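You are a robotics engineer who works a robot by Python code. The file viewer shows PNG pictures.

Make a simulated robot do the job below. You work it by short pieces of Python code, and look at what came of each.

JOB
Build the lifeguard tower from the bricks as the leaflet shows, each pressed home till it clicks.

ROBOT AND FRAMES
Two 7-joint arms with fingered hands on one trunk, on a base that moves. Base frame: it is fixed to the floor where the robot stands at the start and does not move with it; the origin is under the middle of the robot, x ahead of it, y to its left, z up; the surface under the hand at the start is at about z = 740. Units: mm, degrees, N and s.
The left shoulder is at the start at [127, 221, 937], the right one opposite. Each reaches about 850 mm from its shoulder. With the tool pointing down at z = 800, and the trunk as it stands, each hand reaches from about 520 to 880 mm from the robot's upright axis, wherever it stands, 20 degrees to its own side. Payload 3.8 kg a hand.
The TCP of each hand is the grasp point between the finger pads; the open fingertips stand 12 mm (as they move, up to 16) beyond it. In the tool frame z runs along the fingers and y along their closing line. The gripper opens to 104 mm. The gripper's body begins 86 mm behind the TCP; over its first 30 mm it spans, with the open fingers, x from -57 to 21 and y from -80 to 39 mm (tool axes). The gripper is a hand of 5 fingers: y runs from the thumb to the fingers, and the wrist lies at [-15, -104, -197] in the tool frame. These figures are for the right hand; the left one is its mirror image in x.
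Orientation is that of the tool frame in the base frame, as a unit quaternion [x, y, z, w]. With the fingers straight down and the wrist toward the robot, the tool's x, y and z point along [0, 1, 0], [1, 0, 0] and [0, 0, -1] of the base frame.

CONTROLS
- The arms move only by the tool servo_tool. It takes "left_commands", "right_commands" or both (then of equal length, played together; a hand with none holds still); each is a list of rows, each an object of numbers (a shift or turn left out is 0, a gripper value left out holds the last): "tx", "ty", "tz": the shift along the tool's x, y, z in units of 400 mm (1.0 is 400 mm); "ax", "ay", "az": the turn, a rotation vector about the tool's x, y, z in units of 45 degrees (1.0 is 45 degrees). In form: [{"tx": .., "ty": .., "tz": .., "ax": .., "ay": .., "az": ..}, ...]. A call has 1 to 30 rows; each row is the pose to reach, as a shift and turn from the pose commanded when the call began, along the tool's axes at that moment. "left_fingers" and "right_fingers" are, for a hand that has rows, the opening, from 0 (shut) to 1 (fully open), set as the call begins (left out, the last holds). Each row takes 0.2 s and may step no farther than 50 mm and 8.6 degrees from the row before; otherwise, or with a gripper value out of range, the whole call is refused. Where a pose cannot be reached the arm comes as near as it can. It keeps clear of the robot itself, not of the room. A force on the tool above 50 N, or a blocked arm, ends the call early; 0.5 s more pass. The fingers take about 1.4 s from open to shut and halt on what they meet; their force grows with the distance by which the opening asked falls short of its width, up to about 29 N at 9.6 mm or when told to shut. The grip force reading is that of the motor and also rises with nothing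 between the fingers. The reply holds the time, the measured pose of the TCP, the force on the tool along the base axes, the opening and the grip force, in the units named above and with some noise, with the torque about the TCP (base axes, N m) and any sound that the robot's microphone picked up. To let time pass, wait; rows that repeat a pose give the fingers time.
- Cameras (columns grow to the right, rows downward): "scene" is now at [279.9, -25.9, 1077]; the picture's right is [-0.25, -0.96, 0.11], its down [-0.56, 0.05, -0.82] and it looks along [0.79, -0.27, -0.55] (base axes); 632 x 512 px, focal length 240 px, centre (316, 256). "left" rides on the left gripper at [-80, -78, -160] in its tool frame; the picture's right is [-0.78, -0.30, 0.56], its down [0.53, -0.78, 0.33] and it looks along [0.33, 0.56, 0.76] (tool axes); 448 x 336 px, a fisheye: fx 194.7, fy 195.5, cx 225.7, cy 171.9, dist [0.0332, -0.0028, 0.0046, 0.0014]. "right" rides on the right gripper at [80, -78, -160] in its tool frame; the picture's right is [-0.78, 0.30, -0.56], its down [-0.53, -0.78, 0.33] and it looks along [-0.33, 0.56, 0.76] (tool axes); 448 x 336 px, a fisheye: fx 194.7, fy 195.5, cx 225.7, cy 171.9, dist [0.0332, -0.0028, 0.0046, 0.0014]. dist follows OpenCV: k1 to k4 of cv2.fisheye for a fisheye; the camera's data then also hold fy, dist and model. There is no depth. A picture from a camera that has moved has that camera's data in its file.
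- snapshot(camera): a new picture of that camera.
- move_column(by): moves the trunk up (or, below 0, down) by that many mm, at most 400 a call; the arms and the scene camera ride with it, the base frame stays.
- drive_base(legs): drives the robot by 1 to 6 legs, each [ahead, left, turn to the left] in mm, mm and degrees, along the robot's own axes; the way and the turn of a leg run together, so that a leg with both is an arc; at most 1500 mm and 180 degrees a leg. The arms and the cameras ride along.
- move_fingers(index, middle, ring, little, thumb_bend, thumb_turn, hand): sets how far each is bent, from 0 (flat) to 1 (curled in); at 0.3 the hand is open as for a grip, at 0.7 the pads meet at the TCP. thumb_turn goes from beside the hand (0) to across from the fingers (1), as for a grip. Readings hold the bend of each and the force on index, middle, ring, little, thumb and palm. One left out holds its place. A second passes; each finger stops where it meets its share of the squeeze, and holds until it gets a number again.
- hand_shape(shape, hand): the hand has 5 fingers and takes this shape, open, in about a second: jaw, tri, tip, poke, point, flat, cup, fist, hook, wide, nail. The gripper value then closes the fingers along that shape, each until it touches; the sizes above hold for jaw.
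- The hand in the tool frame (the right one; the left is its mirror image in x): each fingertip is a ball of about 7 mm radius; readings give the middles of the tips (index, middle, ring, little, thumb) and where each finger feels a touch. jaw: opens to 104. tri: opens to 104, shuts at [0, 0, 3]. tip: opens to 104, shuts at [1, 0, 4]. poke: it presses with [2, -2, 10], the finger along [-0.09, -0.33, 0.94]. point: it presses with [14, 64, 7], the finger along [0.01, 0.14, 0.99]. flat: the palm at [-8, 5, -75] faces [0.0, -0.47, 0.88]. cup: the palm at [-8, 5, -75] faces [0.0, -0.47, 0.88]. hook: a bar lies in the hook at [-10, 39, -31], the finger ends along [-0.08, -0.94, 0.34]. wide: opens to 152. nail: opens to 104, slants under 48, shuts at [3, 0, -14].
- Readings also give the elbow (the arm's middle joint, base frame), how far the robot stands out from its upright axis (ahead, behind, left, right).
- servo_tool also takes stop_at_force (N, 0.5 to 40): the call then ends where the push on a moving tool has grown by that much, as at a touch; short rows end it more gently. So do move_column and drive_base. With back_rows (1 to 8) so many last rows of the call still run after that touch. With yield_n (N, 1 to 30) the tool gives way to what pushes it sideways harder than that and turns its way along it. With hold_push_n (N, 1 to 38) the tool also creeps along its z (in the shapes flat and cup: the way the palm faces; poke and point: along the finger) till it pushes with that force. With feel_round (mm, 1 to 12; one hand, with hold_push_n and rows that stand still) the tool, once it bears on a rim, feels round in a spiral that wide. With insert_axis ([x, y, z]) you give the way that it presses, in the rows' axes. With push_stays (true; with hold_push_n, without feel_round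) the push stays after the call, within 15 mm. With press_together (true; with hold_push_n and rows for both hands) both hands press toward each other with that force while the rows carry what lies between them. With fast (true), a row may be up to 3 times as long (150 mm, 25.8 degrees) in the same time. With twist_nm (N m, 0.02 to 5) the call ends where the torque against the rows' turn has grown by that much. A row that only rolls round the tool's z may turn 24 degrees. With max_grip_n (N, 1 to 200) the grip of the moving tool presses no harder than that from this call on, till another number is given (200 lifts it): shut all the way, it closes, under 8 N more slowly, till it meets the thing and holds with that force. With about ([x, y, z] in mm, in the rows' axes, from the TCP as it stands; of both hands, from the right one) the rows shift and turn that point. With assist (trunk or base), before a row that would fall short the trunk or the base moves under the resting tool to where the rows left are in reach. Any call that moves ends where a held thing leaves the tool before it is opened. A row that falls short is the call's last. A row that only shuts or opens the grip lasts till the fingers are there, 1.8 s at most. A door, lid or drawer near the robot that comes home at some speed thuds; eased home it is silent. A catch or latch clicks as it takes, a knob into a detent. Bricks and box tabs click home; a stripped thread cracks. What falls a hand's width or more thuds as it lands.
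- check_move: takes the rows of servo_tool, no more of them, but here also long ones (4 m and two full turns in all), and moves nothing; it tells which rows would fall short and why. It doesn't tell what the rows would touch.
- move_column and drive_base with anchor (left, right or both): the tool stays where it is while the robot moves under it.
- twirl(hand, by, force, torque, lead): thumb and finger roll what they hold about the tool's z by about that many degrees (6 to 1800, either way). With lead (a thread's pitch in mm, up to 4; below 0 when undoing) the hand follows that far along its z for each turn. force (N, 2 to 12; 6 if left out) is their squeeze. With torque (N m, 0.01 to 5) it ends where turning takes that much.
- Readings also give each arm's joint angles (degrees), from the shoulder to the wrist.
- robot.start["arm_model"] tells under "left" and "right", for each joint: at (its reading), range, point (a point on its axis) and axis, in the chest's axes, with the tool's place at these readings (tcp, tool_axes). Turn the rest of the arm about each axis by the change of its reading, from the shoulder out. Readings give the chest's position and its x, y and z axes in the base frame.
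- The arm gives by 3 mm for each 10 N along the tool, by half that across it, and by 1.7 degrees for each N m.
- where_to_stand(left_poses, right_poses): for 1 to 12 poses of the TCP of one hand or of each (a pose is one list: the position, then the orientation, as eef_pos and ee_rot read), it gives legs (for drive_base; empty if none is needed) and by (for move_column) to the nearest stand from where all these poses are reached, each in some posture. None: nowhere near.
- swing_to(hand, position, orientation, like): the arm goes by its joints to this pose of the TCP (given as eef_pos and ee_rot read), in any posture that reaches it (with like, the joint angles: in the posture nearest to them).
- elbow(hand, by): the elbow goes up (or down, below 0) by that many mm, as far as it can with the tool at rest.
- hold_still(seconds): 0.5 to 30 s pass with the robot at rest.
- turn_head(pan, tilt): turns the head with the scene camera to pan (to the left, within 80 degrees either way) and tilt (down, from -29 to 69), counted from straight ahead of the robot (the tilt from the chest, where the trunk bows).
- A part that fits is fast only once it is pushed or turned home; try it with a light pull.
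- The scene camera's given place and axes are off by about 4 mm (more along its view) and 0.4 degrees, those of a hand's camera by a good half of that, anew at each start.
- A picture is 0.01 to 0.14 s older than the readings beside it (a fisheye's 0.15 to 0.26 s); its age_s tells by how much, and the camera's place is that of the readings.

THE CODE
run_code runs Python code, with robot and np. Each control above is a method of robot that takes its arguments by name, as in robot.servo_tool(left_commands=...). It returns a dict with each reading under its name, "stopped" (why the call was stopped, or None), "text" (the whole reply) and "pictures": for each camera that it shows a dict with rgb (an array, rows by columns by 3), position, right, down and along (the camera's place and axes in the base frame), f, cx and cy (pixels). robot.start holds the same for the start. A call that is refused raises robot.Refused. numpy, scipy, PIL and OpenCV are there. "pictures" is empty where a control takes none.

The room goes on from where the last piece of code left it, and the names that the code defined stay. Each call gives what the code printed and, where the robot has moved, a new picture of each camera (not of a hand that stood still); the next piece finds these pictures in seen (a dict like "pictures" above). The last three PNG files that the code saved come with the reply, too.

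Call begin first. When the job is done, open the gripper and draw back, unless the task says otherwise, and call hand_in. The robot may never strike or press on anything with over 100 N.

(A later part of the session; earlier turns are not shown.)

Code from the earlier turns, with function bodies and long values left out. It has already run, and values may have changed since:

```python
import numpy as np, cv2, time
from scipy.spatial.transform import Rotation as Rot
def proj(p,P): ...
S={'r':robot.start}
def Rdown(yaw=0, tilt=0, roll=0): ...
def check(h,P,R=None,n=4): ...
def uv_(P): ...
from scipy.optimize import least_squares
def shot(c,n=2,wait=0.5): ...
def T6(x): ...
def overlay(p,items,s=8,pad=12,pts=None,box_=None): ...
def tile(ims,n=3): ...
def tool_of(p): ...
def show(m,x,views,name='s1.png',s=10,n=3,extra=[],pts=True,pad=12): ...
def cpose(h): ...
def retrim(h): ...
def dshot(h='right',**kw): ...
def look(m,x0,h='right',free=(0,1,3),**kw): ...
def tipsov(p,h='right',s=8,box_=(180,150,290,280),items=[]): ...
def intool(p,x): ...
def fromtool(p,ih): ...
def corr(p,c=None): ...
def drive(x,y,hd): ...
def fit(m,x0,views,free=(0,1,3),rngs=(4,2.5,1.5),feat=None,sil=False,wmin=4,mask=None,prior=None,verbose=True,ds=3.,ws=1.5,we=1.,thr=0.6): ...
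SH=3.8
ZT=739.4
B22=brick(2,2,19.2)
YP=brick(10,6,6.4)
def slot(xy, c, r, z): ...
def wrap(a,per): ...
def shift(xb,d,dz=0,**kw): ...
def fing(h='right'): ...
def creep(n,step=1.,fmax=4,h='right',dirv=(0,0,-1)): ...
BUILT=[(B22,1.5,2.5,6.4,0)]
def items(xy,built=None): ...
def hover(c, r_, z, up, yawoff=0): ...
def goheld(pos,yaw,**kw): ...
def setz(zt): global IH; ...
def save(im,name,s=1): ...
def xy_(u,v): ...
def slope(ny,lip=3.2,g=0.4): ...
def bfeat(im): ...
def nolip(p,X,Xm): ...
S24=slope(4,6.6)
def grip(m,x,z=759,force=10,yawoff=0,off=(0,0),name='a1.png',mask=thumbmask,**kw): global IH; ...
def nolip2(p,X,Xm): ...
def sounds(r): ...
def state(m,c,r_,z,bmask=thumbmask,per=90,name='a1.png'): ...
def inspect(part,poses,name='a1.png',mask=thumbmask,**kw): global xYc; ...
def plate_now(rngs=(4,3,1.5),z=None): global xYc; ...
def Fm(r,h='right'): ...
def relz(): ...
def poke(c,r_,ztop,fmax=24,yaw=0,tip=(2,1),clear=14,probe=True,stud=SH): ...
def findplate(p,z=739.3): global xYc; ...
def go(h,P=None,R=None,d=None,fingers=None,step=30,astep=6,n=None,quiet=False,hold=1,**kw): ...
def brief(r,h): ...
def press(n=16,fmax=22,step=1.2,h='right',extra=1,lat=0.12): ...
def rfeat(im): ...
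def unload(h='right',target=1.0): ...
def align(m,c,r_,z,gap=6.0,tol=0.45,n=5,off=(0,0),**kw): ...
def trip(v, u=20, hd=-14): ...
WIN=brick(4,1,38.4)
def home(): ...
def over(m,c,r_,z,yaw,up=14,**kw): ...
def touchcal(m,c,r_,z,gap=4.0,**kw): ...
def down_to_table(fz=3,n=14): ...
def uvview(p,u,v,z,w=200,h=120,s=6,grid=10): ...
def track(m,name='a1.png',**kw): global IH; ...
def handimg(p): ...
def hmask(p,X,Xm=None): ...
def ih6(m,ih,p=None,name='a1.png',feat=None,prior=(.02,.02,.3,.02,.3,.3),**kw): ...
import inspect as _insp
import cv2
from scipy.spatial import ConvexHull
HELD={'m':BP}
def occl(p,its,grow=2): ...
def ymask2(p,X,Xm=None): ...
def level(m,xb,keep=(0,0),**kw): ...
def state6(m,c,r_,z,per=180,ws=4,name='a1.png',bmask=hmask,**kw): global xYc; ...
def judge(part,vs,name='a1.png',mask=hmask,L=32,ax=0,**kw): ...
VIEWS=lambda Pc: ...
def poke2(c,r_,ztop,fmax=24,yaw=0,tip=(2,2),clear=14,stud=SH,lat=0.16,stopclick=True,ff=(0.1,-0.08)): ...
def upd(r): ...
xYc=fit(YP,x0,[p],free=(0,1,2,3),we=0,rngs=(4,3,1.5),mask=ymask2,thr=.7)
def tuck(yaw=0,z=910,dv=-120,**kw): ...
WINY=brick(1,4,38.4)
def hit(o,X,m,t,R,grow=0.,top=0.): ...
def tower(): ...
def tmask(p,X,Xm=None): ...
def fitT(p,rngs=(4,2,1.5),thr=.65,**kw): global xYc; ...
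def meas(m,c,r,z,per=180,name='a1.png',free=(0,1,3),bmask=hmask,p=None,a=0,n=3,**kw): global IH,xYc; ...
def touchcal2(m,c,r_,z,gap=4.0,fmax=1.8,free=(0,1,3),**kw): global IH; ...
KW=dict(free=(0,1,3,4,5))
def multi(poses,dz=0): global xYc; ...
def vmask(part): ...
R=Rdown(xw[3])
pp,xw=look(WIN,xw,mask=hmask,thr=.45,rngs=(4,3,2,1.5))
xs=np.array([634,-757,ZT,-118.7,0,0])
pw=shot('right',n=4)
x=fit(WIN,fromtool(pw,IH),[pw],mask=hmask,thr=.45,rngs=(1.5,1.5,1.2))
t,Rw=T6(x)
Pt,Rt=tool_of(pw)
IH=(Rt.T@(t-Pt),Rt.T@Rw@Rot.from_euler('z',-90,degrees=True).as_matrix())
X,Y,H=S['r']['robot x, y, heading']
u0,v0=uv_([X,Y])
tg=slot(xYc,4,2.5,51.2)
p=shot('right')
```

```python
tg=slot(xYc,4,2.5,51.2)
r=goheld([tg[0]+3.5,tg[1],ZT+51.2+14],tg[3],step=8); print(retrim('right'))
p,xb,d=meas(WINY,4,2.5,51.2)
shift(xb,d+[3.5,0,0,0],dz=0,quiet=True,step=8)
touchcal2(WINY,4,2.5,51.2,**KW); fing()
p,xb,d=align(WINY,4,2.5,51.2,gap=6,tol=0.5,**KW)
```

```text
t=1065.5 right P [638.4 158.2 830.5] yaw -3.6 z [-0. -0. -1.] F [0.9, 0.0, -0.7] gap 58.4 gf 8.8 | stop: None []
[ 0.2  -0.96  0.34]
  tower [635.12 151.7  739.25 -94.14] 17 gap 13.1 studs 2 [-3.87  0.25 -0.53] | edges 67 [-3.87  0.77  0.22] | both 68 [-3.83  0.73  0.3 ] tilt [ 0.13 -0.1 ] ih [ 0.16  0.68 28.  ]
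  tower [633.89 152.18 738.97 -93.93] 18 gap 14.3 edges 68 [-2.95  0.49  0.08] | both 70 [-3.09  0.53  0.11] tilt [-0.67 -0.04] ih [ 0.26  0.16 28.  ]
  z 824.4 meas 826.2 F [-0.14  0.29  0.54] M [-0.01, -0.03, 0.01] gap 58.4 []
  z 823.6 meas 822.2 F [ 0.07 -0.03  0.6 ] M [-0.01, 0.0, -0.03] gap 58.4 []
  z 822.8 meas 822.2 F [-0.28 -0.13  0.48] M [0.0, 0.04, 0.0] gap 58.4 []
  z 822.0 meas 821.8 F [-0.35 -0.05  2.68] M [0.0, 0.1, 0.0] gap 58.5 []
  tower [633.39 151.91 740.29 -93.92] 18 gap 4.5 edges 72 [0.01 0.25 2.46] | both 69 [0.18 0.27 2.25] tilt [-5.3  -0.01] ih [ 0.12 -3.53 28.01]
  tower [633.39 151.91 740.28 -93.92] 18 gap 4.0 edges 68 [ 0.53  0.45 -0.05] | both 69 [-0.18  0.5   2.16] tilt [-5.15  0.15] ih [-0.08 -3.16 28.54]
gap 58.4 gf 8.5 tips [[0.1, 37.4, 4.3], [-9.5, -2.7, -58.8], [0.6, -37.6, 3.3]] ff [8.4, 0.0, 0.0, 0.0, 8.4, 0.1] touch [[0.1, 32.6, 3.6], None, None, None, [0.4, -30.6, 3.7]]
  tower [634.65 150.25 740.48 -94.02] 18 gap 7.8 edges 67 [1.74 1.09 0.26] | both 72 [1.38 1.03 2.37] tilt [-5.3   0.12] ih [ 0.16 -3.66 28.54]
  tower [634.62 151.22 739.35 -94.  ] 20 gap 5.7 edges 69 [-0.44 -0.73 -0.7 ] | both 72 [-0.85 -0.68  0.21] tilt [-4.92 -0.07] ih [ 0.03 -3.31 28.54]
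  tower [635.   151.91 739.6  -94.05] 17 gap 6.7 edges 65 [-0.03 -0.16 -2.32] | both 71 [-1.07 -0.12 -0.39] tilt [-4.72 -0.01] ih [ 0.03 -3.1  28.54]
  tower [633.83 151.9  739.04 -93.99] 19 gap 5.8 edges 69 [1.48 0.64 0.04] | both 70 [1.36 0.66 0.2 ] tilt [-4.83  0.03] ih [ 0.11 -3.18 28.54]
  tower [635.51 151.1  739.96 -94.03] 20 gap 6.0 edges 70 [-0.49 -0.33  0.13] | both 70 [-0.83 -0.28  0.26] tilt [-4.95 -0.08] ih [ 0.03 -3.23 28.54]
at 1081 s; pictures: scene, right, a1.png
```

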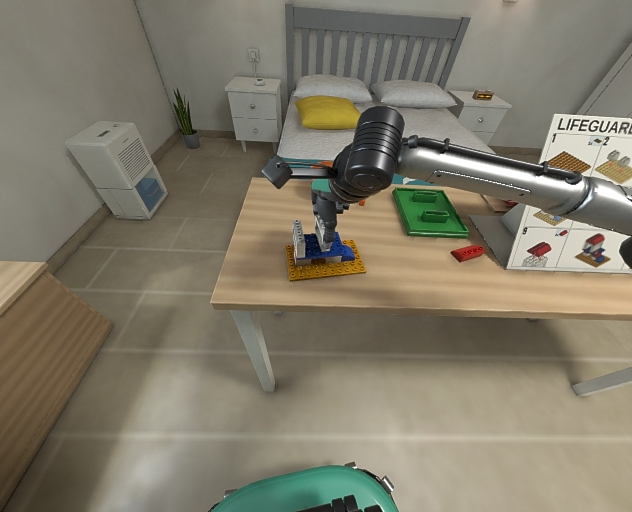

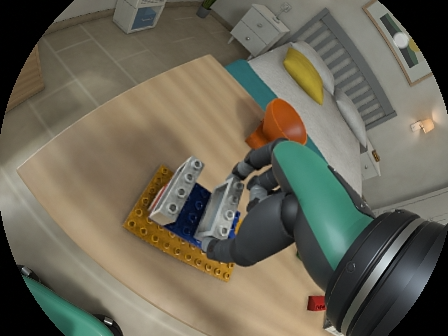

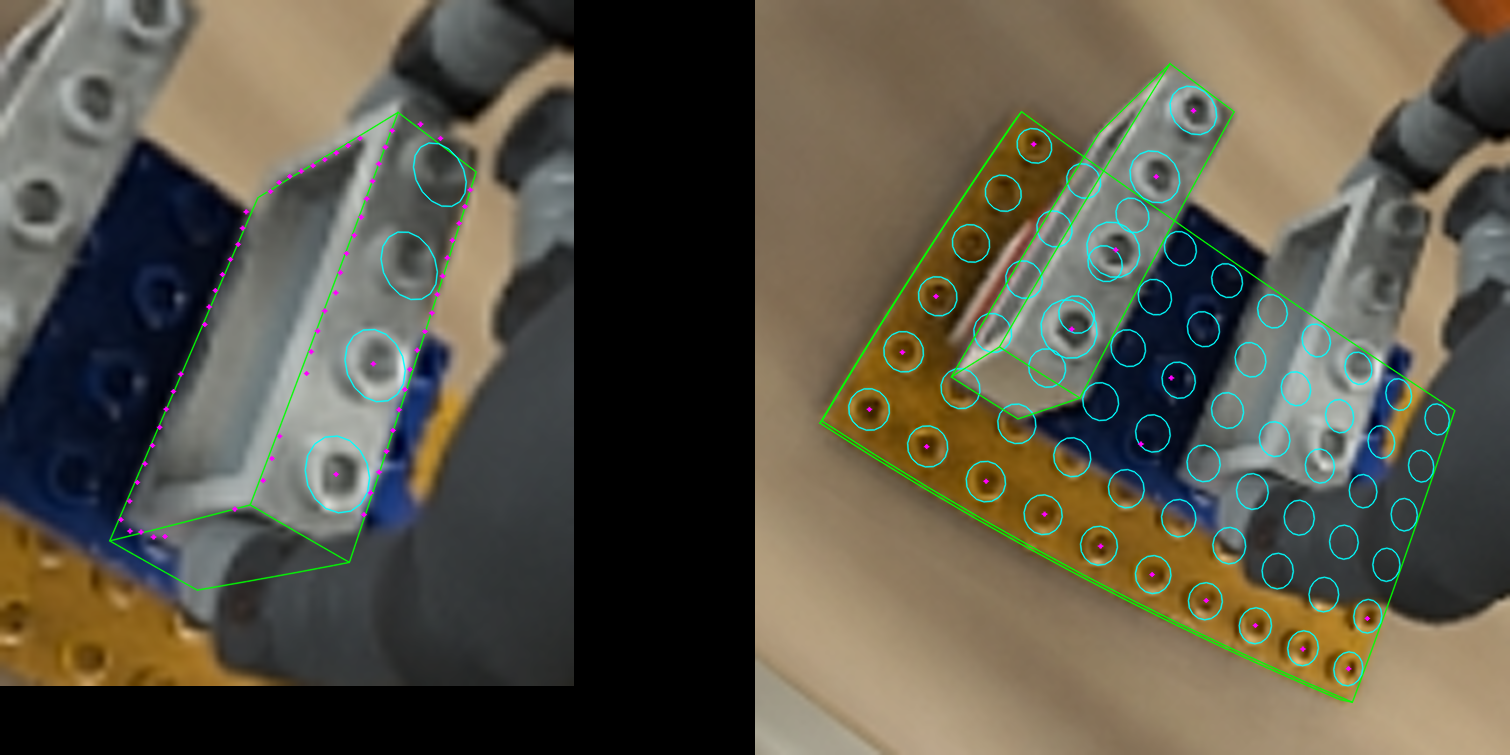

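```python
IH=(np.array([0.1,0.75,28.3]),np.array([[-1,-0.01,0],[-0.01,1,0],[0,0,-1.]])); IH=(IH[0],Rot.from_matrix(IH[1]).as_matrix())
def meas(m,c,r,z,per=180,name='a1.png',free=(0,1,3),bmask=hmask,p=None,a=0,n=3,rngs=(2.5,2,1.5),**kw):
    global xYc,IH
    p=shot('right',n=n) if p is None else p; ns=fitT(p)
    imY=overlay(p,[(YP,*T6(xYc))]+items(xYc)[-1:],s=5,pts=fit.D[0][2])
    tg=slot(xYc,c,r,z)+[0,0,0,a]; x0=fromtool(p,IH); o=[]
    for lab,k in (('studs',dict(we=0)),('edges',dict(ws=0)),('both',dict(ws=1.5))):
        xb=fit(m,x0,[p],free=(0,1) if lab=='studs' else free,mask=bmask,rngs=rngs,verbose=False,thr=.45,**k,**kw)
        o.append('%s %d %s'%(lab,len(fit.D[0][2]),np.r_[tg[:2]-xb[:2],wrap(tg[3]-xb[3],per)]))
    IH=intool(p,xb); print('  tower',xYc[:4],ns,'gap %.1f'%(xb[2]-tg[2]),' | '.join(o),'tilt',xb[4:],'ih',IH[0])
    save(tile([overlay(p,[(m,*T6(xb))],s=int(min(10,900/(np.ptp(m['V'],axis=0).max()*1.3+30))),pad=15,pts=fit.D[0][2]),imY],2),name)
    return p,xb,np.r_[tg[:3]-xb[:3],wrap(tg[3]-xb[3],per)]
measure=meas
KW=dict(free=(0,1,3,5),rngs=(1.3,1.2,1.0))
p,xb,d=meas(WINY,4,2.5,51.2,**KW)
```

```text
tower [635.49 151.01 740.   -94.1 ] 17 gap 6.2 studs 2 [-4.85 -0.48 -2.5 ] | edges 72 [-5.05 -0.34 -2.43] | both 75 [-4.97 -0.32 -2.29] tilt [-0.17  0.01] ih [ 0.07  0.89 28.3 ]
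at 1081 s; pictures: scene, a1.png
```

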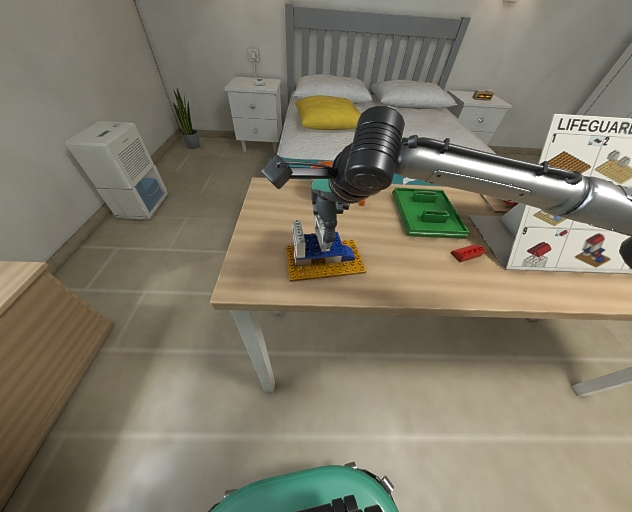

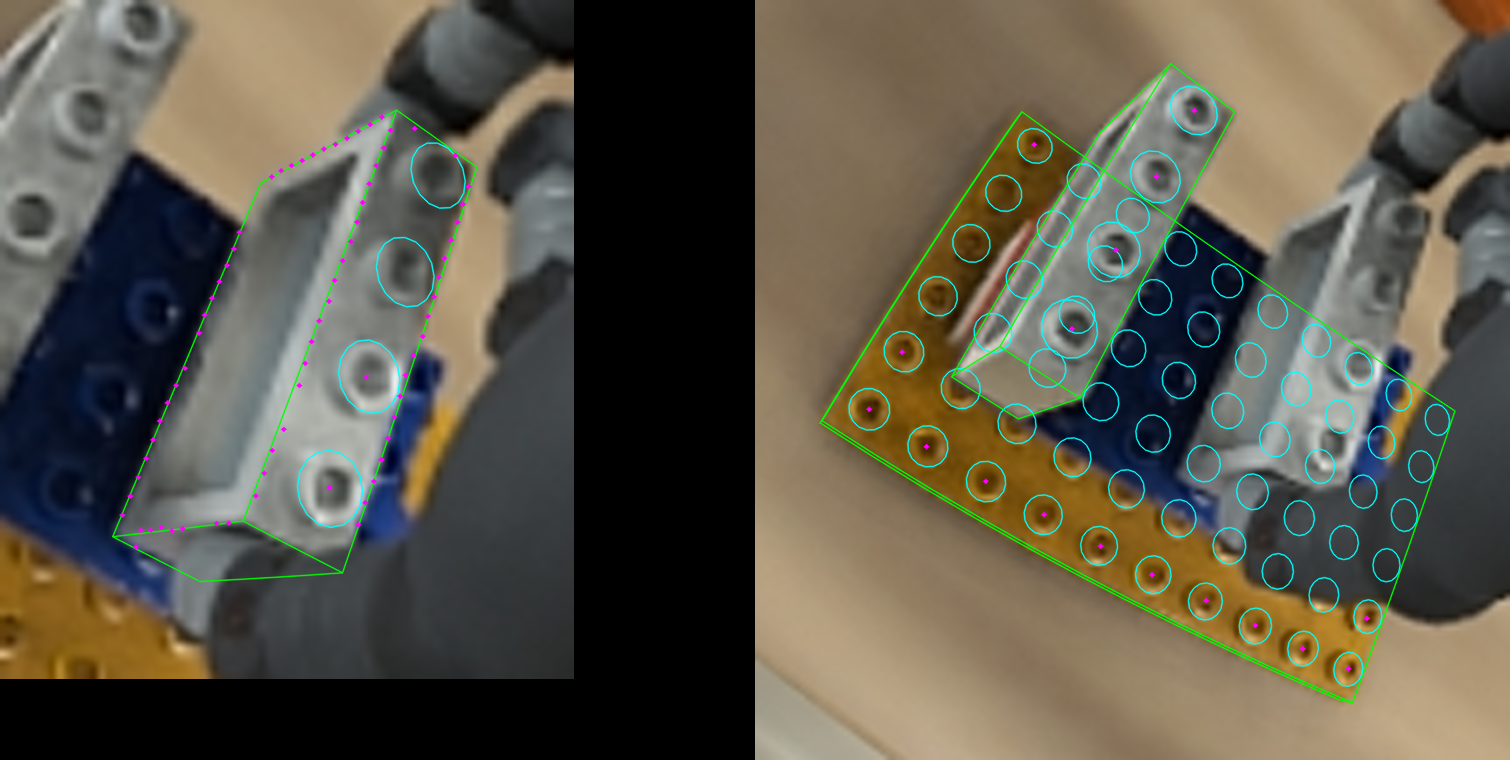

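```python
p,xb,d=align(WINY,4,2.5,51.2,gap=6,tol=0.5,**KW)
go('right',d=[d[0]*.7,d[1]*.7,-1],n=2,quiet=True)
r=creep(9,step=0.8,fmax=3.5)
p,xb,d=meas(WINY,4,2.5,51.2,**KW)
```

```text
tower [635.49 151.07 740.02 -94.04] 19 gap 6.1 studs 2 [-4.85 -0.59 -2.23] | edges 73 [-5.01 -0.28 -2.37] | both 76 [-4.94 -0.27 -2.22] tilt [-0.17 -0.03] ih [ 0.07  0.86 28.3 ]
  tower [635.54 151.41 739.57 -94.16] 14 gap 6.3 studs 2 [ 1.13 -0.91 -0.21] | edges 74 [ 0.99 -0.67 -0.33] | both 78 [ 1.05 -0.66 -0.21] tilt [-0.19  0.06] ih [ 0.11  0.81 28.3 ]
  tower [633.4  152.06 739.88 -94.04] 18 gap 5.8 studs 2 [-0.94  0.61 -0.21] | edges 73 [-1.09  0.89 -0.4 ] | both 75 [-1.01  0.92 -0.21] tilt [-0.18  0.02] ih [ 0.09  0.82 28.3 ]
  tower [634.53 151.14 738.75 -94.03] 16 gap 6.2 studs 2 [ 0.41 -0.24 -0.24] | edges 72 [ 0.21  0.01 -0.38] | both 75 [ 0.32 -0.01 -0.21] tilt [-0.11  0.11] ih [ 0.15  0.83 28.3 ]
  z 823.0 meas 823.6 F [ 0.57 -0.2   0.78] M [-0.02, 0.03, 0.02] gap 58.4 []
  z 822.2 meas 823.2 F [-0.34  0.12  2.53] M [0.0, 0.09, -0.01] gap 58.3 []
  z 821.4 meas 823.1 F [ 0.83 -0.56  3.15] M [-0.01, 0.07, 0.01] gap 58.2 []
  z 820.6 meas 822.3 F [ 0.23 -0.02  4.26] M [-0.02, 0.04, -0.02] gap 58.2 []
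  tower [635.37 152.26 740.06 -93.87] 17 gap 3.4 studs 2 [ 0.17 -0.16  0.05] | edges 66 [-0.09  0.35 -0.1 ] | both 69 [0.04 0.35 0.04] tilt [-0.15 -0.08] ih [-0.36  1.61 28.3 ]
at 1092 s; pictures: scene, right, a1.png
```

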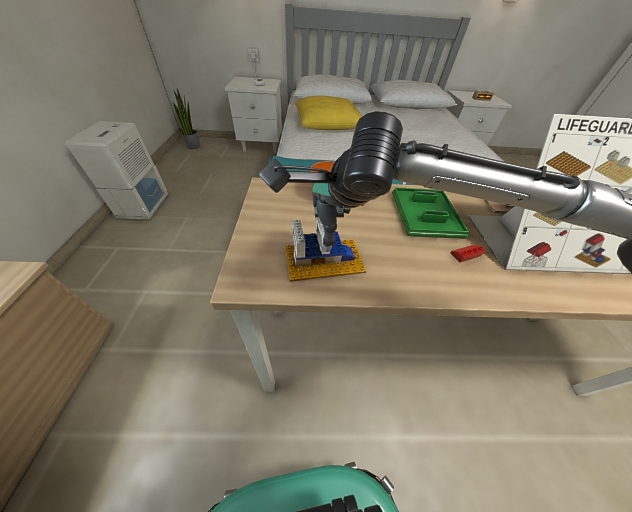

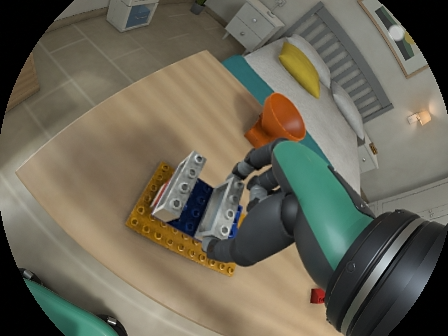

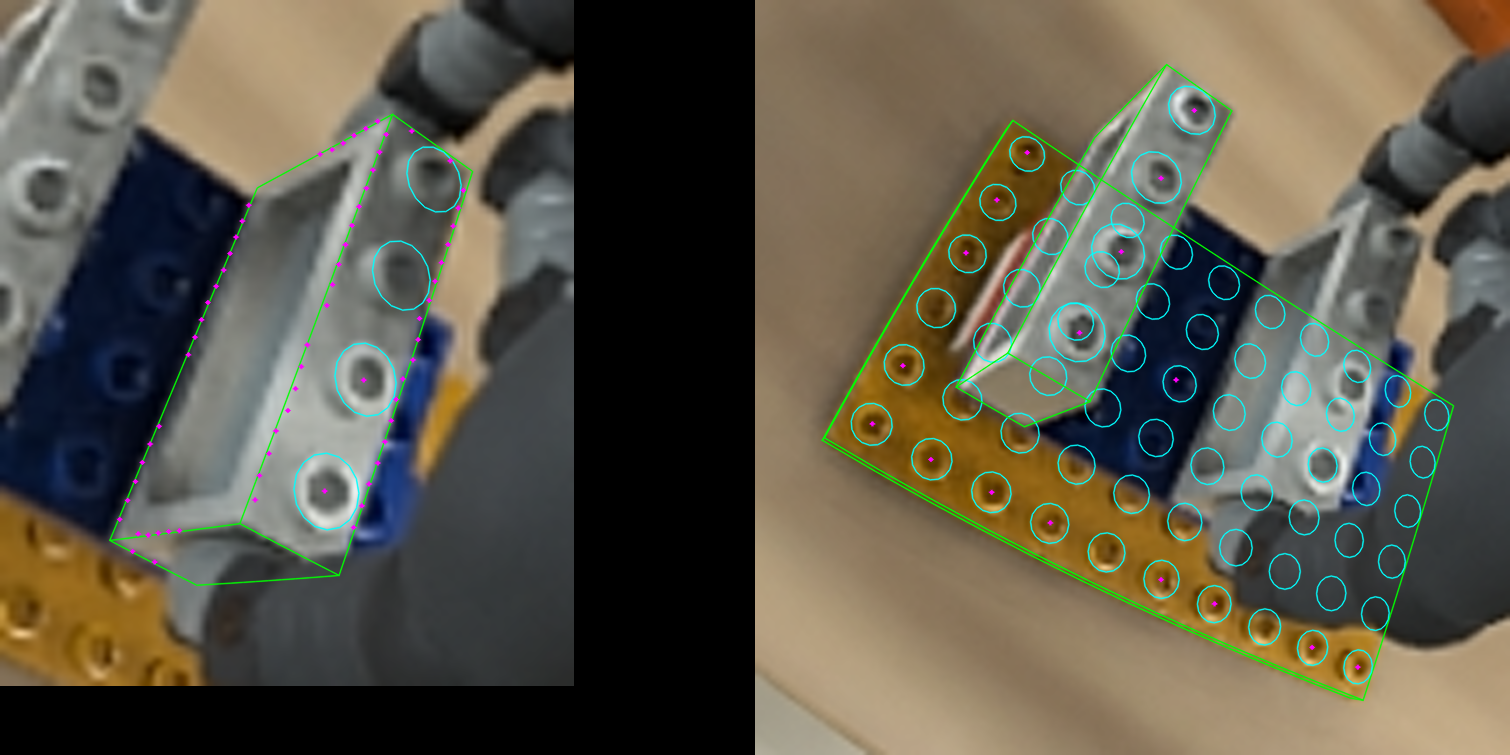

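```python
r=go('right',fingers=0.0,max_grip_n=16,hold=3,quiet=True); fing()
c=press(n=16,fmax=18,step=1.2); fing()
p,xb,d=meas(WINY,4,2.5,51.2,**KW)
```

```text
gap 56.5 gf 15.9 tips [[0.1, 37.4, 4.3], [-9.5, -2.7, -58.8], [0.0, -35.6, 3.0]] ff [15.6, 0.0, 0.0, 0.1, 15.5, 0.0] touch [[1.2, 32.6, 3.9], None, None, None, [0.6, -31.8, 3.1]]
  z 819.4 meas 821.2 F [0.24 0.17 3.78] M [0.01, -0.02, -0.07] gap 56.4 []
  z 818.2 meas 820.8 F [-0.53  0.02  5.53] M [-0.01, 0.01, -0.04] gap 56.4 []
  z 817.0 meas 822.4 F [-0.8   0.53  7.21] M [-0.01, 0.03, -0.03] gap 56.5 []
  z 815.8 meas 820.6 F [-0.76  0.4   8.8 ] M [-0.04, 0.03, -0.06] gap 56.5 []
  z 814.6 meas 820.5 F [-0.86 -0.02  9.77] M [0.0, 0.06, -0.08] gap 56.5 []
  z 813.4 meas 820.3 F [-1.13  0.47 10.52] M [-0.04, 0.04, -0.04] gap 56.5 []
  z 812.2 meas 818.8 F [-1.19 -0.3   9.66] M [-0.08, -0.01, -0.05] gap 56.5 []
   >> 1098.3 ['heard: click']
  z 811.0 meas 818.9 F [-0.72  0.04 11.28] M [-0.02, 0.03, -0.03] gap 56.6 ['heard: click']
  z 809.8 meas 818.5 F [ 0.67 -1.24 13.87] M [0.01, 0.07, -0.06] gap 56.6 []
gap 56.6 gf 16.5 tips [[0.1, 37.4, 4.3], [-9.5, -2.7, -58.8], [0.5, -34.9, 2.1]] ff [17.0, 0.0, 0.0, 0.0, 16.6, 0.1] touch [[-0.1, 32.7, 3.7], None, None, None, [-0.1, -29.7, 2.9]]
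  tower [635.55 150.17 740.18 -93.79] 16 gap -1.3 studs 2 [-0.49  0.86  0.14] | edges 69 [-0.72  0.8  -0.4 ] | both 69 [-0.64  0.8  -0.24] tilt [0.26 0.25] ih [-1.26  2.64 28.31]
at 1100 s; pictures: scene, right, a1.png
```

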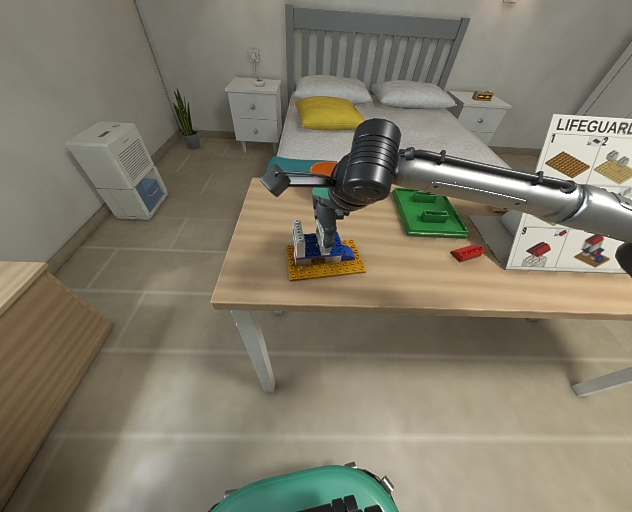

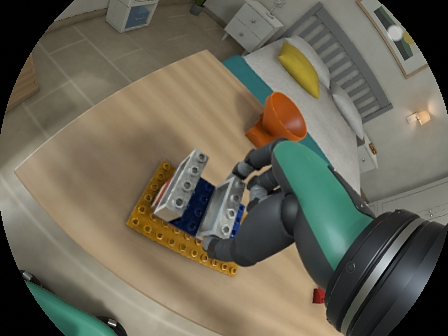

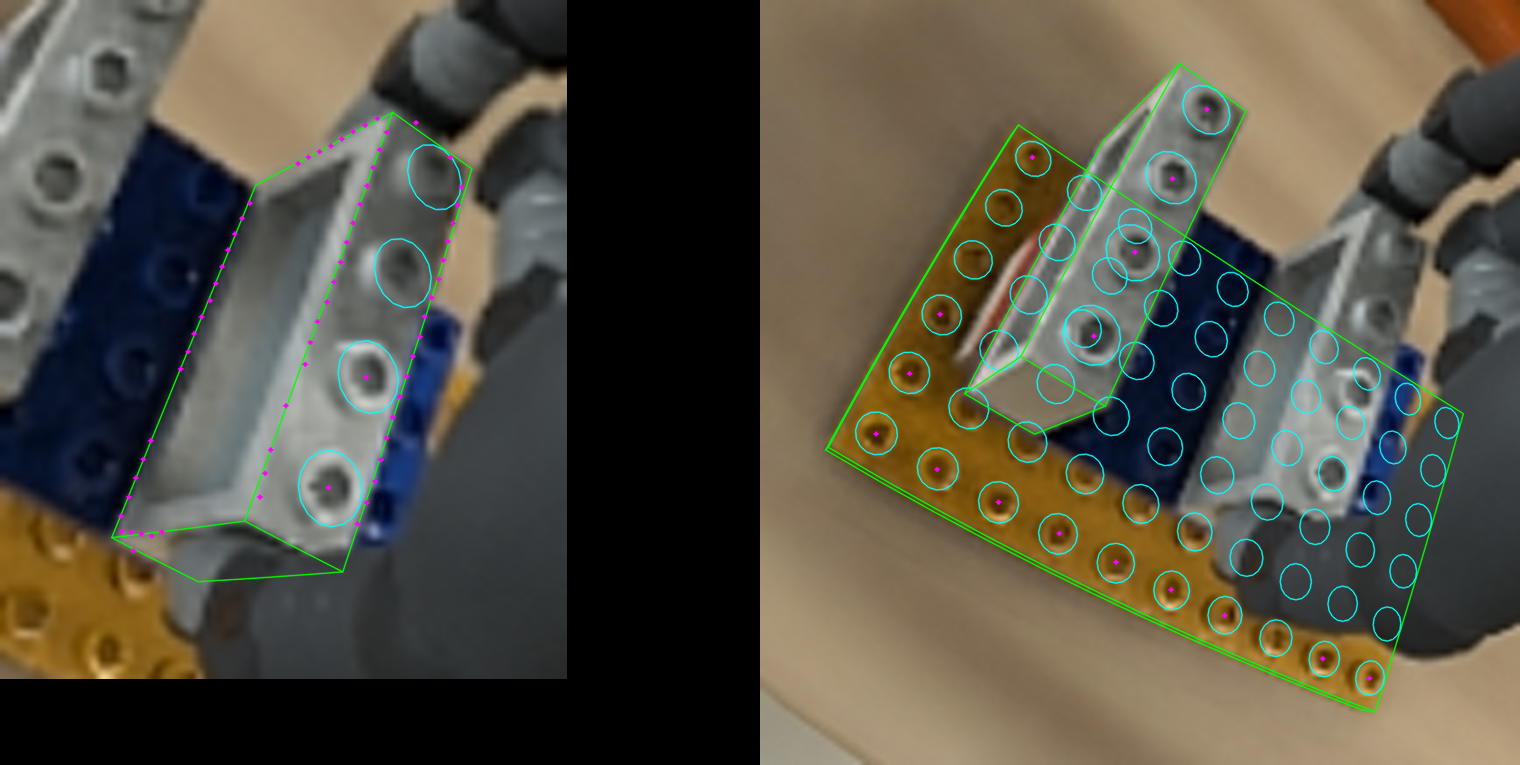

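```python
unload(target=0.5)
r=go('right',fingers=0.66,max_grip_n=9,hold=4,quiet=True); r=go('right',fingers=0.82,hold=3,quiet=True); fing()
r=go('right',d=[0,0,45],step=10,quiet=True); HELD['m']=None
partW2=(WINY,4,2.5,51.2,0); BUILT.append(partW2)
Pc=slot(xYc,4,2.5,89.6)[:3]
vs=multi(VIEWS(Pc-[0,0,5])); x=judge(partW2,vs,mask=vmask(partW2),ax=1)
```

```text
unloaded [-0.37  0.73  0.84] []
gap 86.4 gf 0.0 tips [[-0.3, 50.0, 3.9], [-9.7, -3.9, -47.5], [0.0, -51.3, 3.0]] ff [0.0, 0.0, 0.1, 0.1, 0.1, 0.0] touch None
  tower [634.09 152.97 738.93 -93.82] 24
  tower [634.62 153.41 738.93 -93.85] 34
  tower [633.89 151.92 738.16 -93.93] 38
   studs off [ 0.35 -0.11  0.01  0.01] [0.42 0.06] 12 end gaps [-0.2, 0.2]
   edges off [0.12 0.01 0.59 0.1 ] [0.04 0.2 ] 220 end gaps [0.6, 0.6]
   all off [0.2  0.05 0.22 0.07] [0.27 0.23] 232 end gaps [0.1, 0.4]
at 1111 s; pictures: scene, right, a1.png
```

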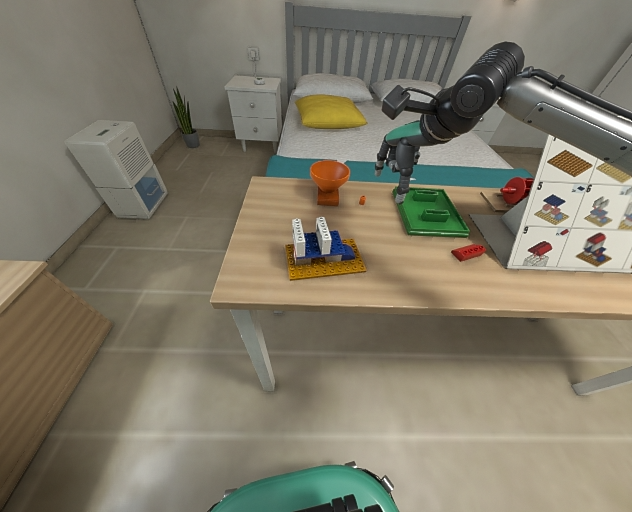

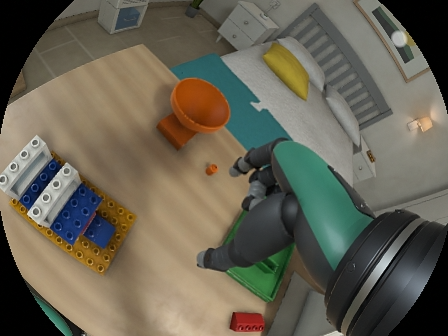

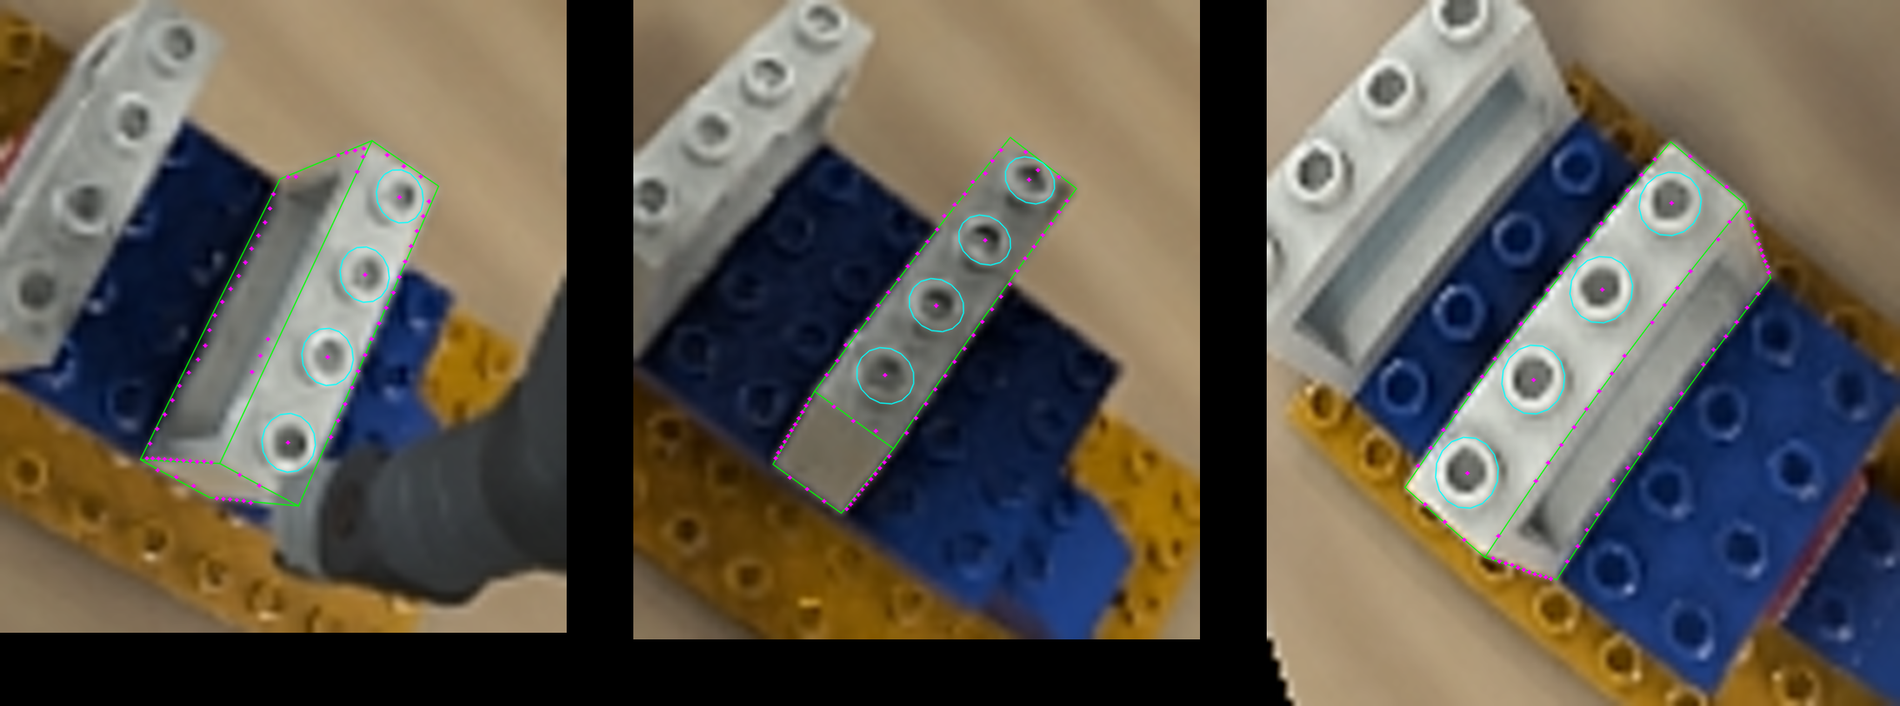

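```python
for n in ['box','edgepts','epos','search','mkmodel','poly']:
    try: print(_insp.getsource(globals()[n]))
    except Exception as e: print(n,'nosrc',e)
print(B22.keys()); print({k:(v if k!='studs' else '') for k,v in B22.items()})
R=Rdown(-35); print(check('right',[808,-6,830],R)); print(check('right',[808,-6,757],R))
```

```text
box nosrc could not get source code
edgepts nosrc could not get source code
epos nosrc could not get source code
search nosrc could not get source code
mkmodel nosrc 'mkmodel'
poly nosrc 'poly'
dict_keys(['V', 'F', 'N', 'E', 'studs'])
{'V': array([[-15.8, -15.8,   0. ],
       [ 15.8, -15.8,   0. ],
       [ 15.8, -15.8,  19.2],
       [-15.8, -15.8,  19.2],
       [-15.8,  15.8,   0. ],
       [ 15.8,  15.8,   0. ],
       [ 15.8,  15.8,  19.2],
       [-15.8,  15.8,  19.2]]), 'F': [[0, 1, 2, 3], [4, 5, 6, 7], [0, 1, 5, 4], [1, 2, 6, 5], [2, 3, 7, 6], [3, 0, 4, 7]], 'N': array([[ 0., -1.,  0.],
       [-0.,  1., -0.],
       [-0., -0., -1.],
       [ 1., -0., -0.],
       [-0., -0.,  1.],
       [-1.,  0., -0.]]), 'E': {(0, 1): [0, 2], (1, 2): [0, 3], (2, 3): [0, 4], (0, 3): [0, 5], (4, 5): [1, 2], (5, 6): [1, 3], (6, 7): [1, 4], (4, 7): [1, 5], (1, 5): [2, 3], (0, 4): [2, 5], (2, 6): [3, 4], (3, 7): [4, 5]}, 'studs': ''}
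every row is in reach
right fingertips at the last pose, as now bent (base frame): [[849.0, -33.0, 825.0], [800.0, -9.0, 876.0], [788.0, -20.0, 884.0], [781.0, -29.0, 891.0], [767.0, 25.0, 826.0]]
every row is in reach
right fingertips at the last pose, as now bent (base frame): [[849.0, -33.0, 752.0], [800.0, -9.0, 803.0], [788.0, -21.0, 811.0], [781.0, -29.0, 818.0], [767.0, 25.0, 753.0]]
at 1111 s; pictures: scene
```

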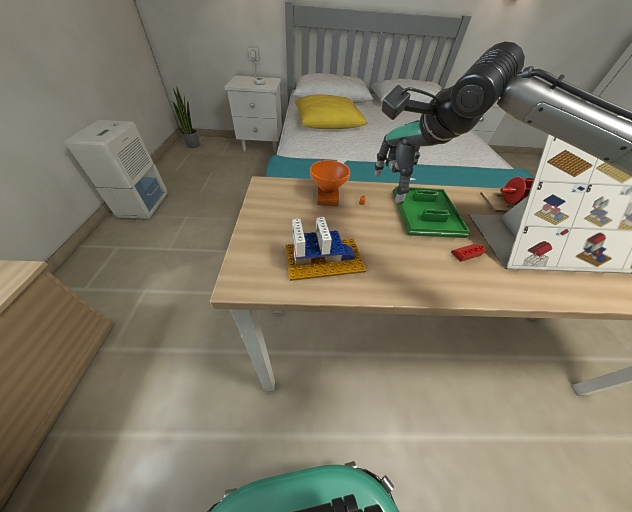

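```python
r=go('right',[808,-6,870],R,fingers=0.42); r=go('right',[808,-6,830],R,step=12,quiet=True); r=go('right',[808,-6,795],R,step=10); print(retrim('right'))
pa=dshot(n=4); fing()
def cyl(r=7.8,H=19.2,n=16):
    a=np.arange(n)*2*np.pi/n; V=np.array([[r*np.cos(t),r*np.sin(t),z] for z in(0,H) for t in a])
    F=[list(range(n)),list(range(n,2*n))]+[[i,(i+1)%n,n+(i+1)%n,n+i] for i in range(n)]
    N=np.array([[0,0,-1],[0,0,1]]+[[np.cos(t+np.pi/n),np.sin(t+np.pi/n),0] for t in a]); E={}
    for fi,f in enumerate(F):
        for i in range(len(f)): E.setdefault(tuple(sorted((f[i],f[(i+1)%len(f)]))),[]).append(fi)
    return dict(V=V,F=F,N=N,E=E,studs=[(0,0,H+SH)])
RND=cyl(); xr=np.array([808,-6,ZT,0,0,0.])
uv=proj(corr(pa),xr[None,:3]+[0,0,10])[0]; i,j=int(uv[0]),int(uv[1])
save(tile([overlay(pa,[(RND,*T6(xr))],s=14,pad=18),cv2.resize(pa['rgb'][j-28:j+28,i-28:i+28],None,fx=14,fy=14,interpolation=cv2.INTER_CUBIC)],2),'a1.png')
```

```text
t=1113.4 right P [808.5  -9.8 867.5] yaw -35.1 z [ 0.  0. -1.] F [-0.3, 0.2, 0.1] gap 43.3 gf 0.0 | stop: None []
t=1116.1 right P [809.5  -5.8 795. ] yaw -35.1 z [ 0.  0. -1.] F [0.9, -0.5, -0.1] gap 42.8 gf 0.0 | stop: None []
[ 0.45 -1.34 -0.35]
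gap 42.8 gf 0.0 tips [[-0.5, 29.0, 4.2], [-9.7, -3.9, -47.5], [0.0, -30.6, 3.1]] ff [0.1, 0.0, 0.1, 0.0, 0.0, 0.0] touch None
at 1117 s; pictures: scene, right, a1.png
```

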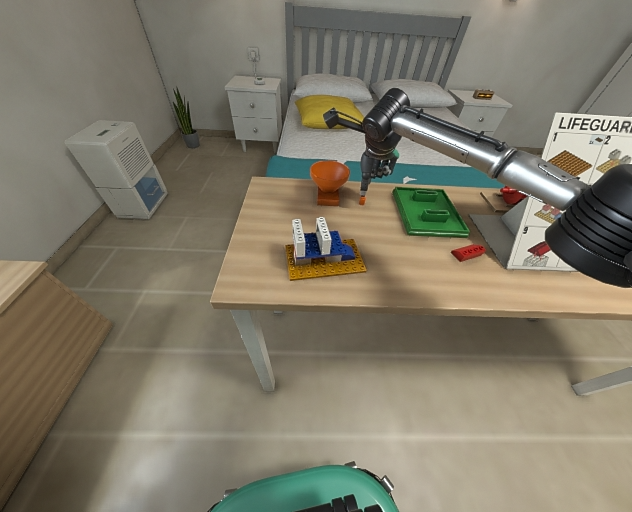

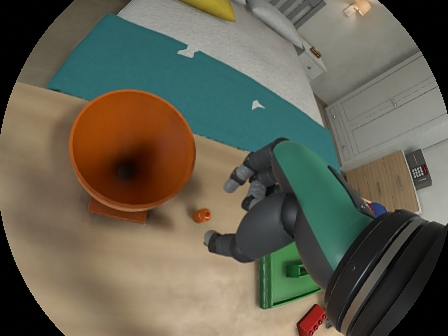

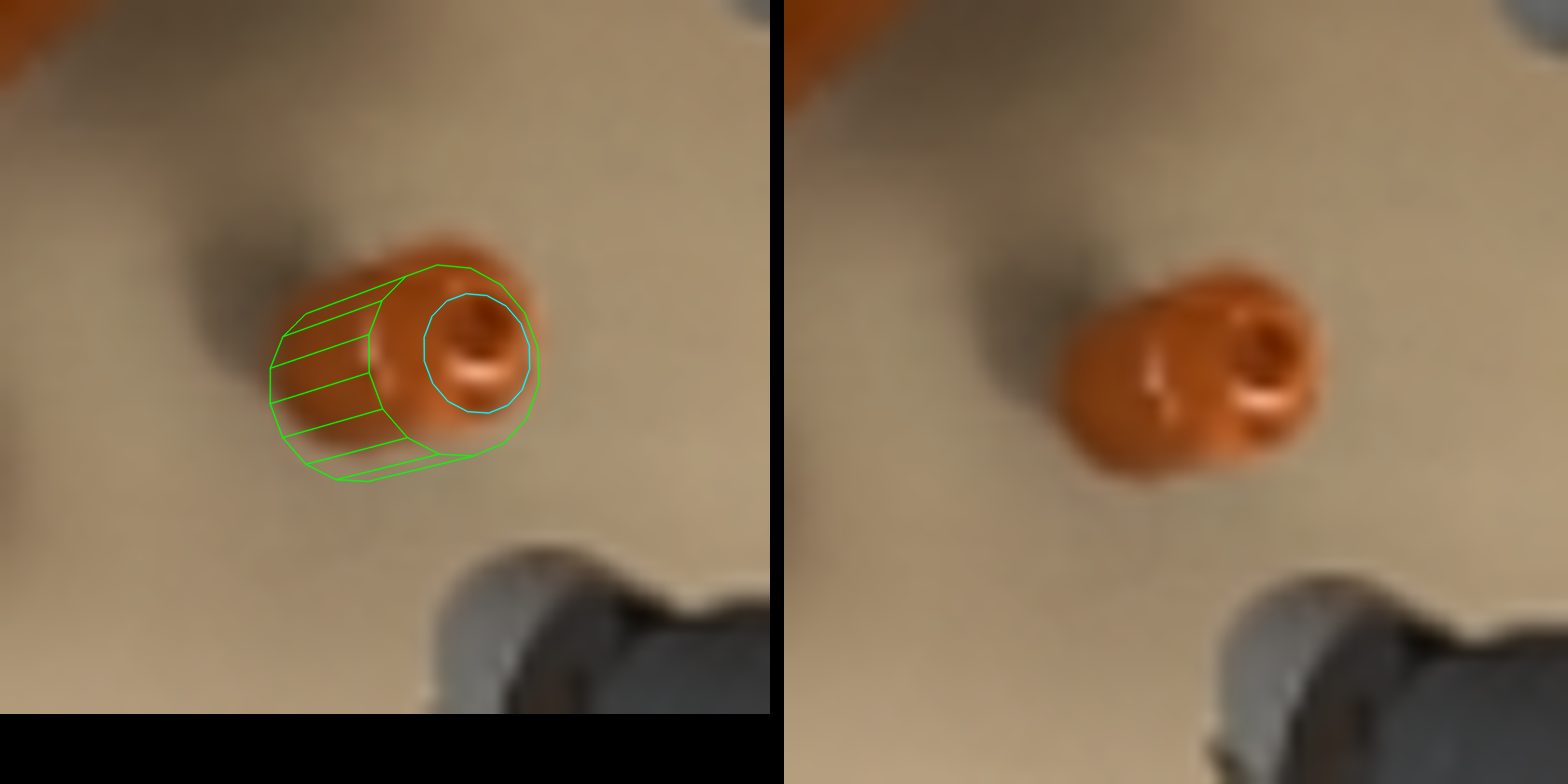

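```python
from scipy.ndimage import map_coordinates
_a=np.arange(48)*2*np.pi/48; RP=np.array([[7.8*np.cos(t),7.8*np.sin(t),z] for z in(0,19.2) for t in _a])
def fitR(p,x0,free=(0,1),rngs=(4,2.5,1.5),mask=None,name=None,prior=None,wmin=5):
    pc=corr(p); im=p['rgb'].astype(float); f=cv2.GaussianBlur(im[...,0]-1.5*im[...,1],(0,0),0.5); x=np.array(list(x0)+[0]*(6-len(x0)),float); free=list(free); x00=x.copy()
    for rg in rngs:
        t,R=T6(x); uv=proj(pc,RP@R.T+t); h=ConvexHull(uv).vertices; Ms=[];Ns=[]
        for i,j in zip(h,np.roll(h,-1)):
            e=uv[j]-uv[i]; L=np.linalg.norm(e); n=np.array([e[1],-e[0]])/L
            for s in (np.arange(max(1,round(L)))+.5)/max(1,round(L)): Ms.append(RP[i]*(1-s)+RP[j]*s); Ns.append(n)
        Ms=np.array(Ms);Ns=np.array(Ns); W=Ms@R.T+t; U=proj(pc,W)
        ok=np.ones(len(U),bool) if mask is None else mask(pc,W)
        ss=np.arange(-rg-.5,rg+.51,.1); G=U[:,None]+ss[None,:,None]*Ns[:,None]; v=map_coordinates(f,[G[...,1],G[...,0]],order=3)
        g=v[:,:-10]-v[:,10:]; k=g.argmax(1); w=g.max(1); ok&=(w>wmin)&(k>0)&(k<g.shape[1]-1); O=U+ss[k+5][:,None]*Ns
        def res(y):
            xx=x.copy();xx[free]=y;t,R=T6(xx); return np.r_[((proj(pc,Ms[ok]@R.T+t)-O[ok])*Ns[ok]).sum(1),(y-x00[free])*(0.02 if prior is None else np.array(prior)[free])]
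        s=least_squares(res,x[free],loss='cauchy',f_scale=.4); x[free]=s.x
    fitR.pts=O[ok]; fitR.med=np.median(s.fun[:-len(free)]); 
    if name: save(overlay(p,[(RND,*T6(x))],s=14,pad=20,pts=O[ok]),name)
    return x
xr=fitR(pa,xr); print(xr,fitR.med,len(fitR.pts))
r=go('right',np.r_[xr[:2],780],R,fingers=0.32,step=8,quiet=True,hold=3); pa=dshot(n=3); xr=fitR(pa,xr); print(xr,fitR.med,pa['dn'])
r=go('right',np.r_[xr[:2],ZT+19],R,step=6); fing()
pb=dshot(n=3); xr2=fitR(pb,xr,mask=hmask,name='a1.png'); print(xr2,fitR.med,pb['dn'],intool(pb,xr2)[0])
```

```text
[810.19  -6.52 739.4    0.     0.     0.  ] 0.2915189579610088 64
[809.66  -6.48 739.4    0.     0.     0.  ] 0.30800852095922365 [-0.02 -0.23 -1.91]
t=1119.7 right P [809.2  -3.9 760.6] yaw -35.1 z [ 0.  0. -1.] F [0.3, -0.5, -0.3] gap 34.1 gf 0.0 | stop: None []
gap 34.1 gf 0.0 tips [[-0.4, 24.3, 3.6], [-9.7, -3.9, -47.5], [1.0, -25.3, 2.3]] ff [0.0, 0.0, 0.0, 0.1, 0.0, 0.1] touch None
[810.2   -6.19 739.4    0.     0.     0.  ] 0.4034947597658146 [ 0.8  -0.99 -3.42] [ 0.59  0.32 19.  ]
at 1120 s; pictures: scene, right, a1.png
```

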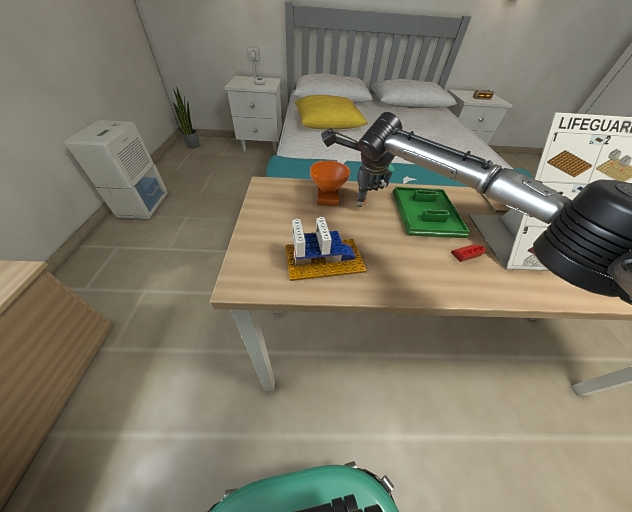

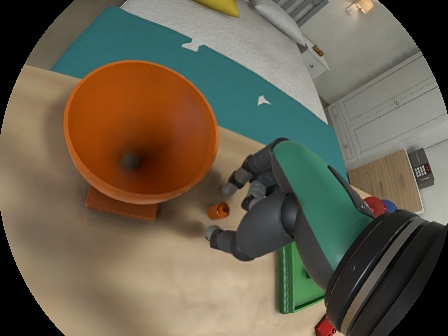

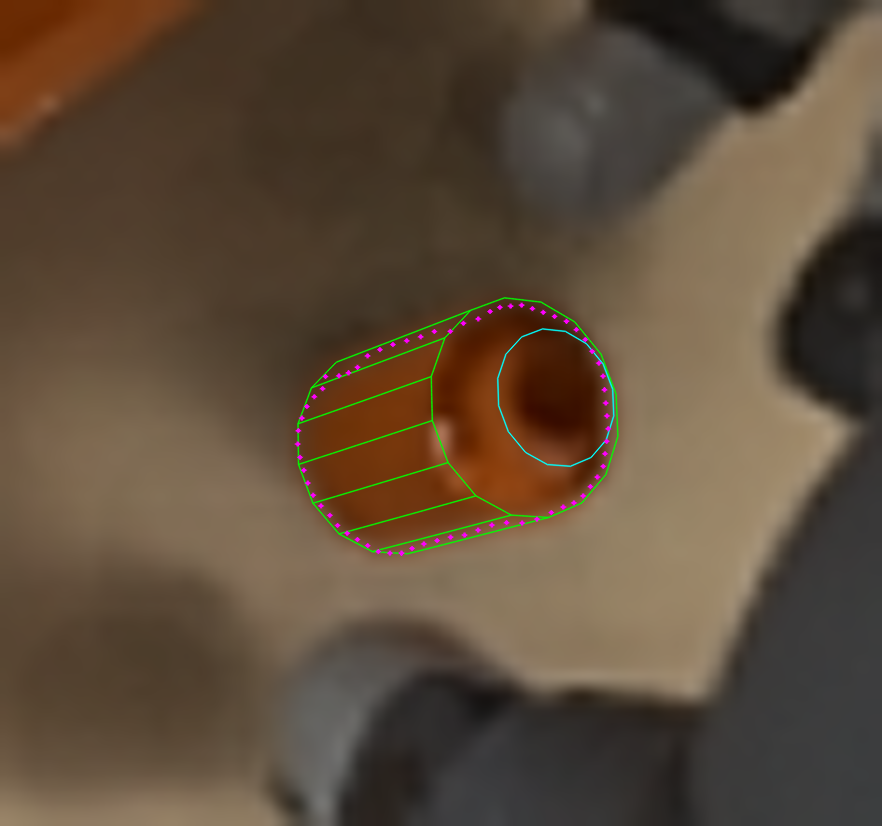

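```python
r=go('right',d=[0,0,-3],n=2,quiet=True)
r=creep(10,step=0.8,fmax=1.3); fing()
pb=shot('right',n=3); xr2=fitR(pb,xr,mask=hmask,name='a1.png'); print(xr2,fitR.med,intool(pb,xr2)[0])
```

```text
z 754.6 meas 756.0 F [-0.33 -0.34  0.25] M [0.0, 0.02, -0.01] gap 34.1 []
  z 753.8 meas 754.8 F [0.16 0.35 0.01] M [0.0, -0.02, -0.01] gap 34.1 []
  z 753.0 meas 754.9 F [-0.1   0.37  0.32] M [-0.02, -0.01, 0.0] gap 34.1 []
  z 752.2 meas 753.5 F [-0.02  0.25  0.1 ] M [0.01, 0.0, 0.0] gap 34.1 []
  z 751.4 meas 754.0 F [ 0.31 -0.22  0.03] M [0.01, 0.03, 0.0] gap 34.1 []
  z 750.6 meas 752.5 F [-0.02 -0.37 -0.05] M [-0.01, 0.03, -0.01] gap 34.3 []
  z 749.8 meas 752.2 F [-0.16 -0.05  2.22] M [-0.02, -0.02, -0.01] gap 34.2 []
gap 34.2 gf 0.1 tips [[-0.4, 24.3, 3.6], [-9.7, -3.9, -47.5], [1.0, -25.3, 2.3]] ff [2.5, 0.1, 0.1, 0.1, 0.0, 0.0] touch [[3.0, 25.2, 12.1], None, None, None, None]
[809.93  -7.08 739.4    0.     0.     0.  ] 0.20507297837794647 [-0.08  0.97 12.7 ]
at 1127 s; pictures: scene, right, a1.png
```

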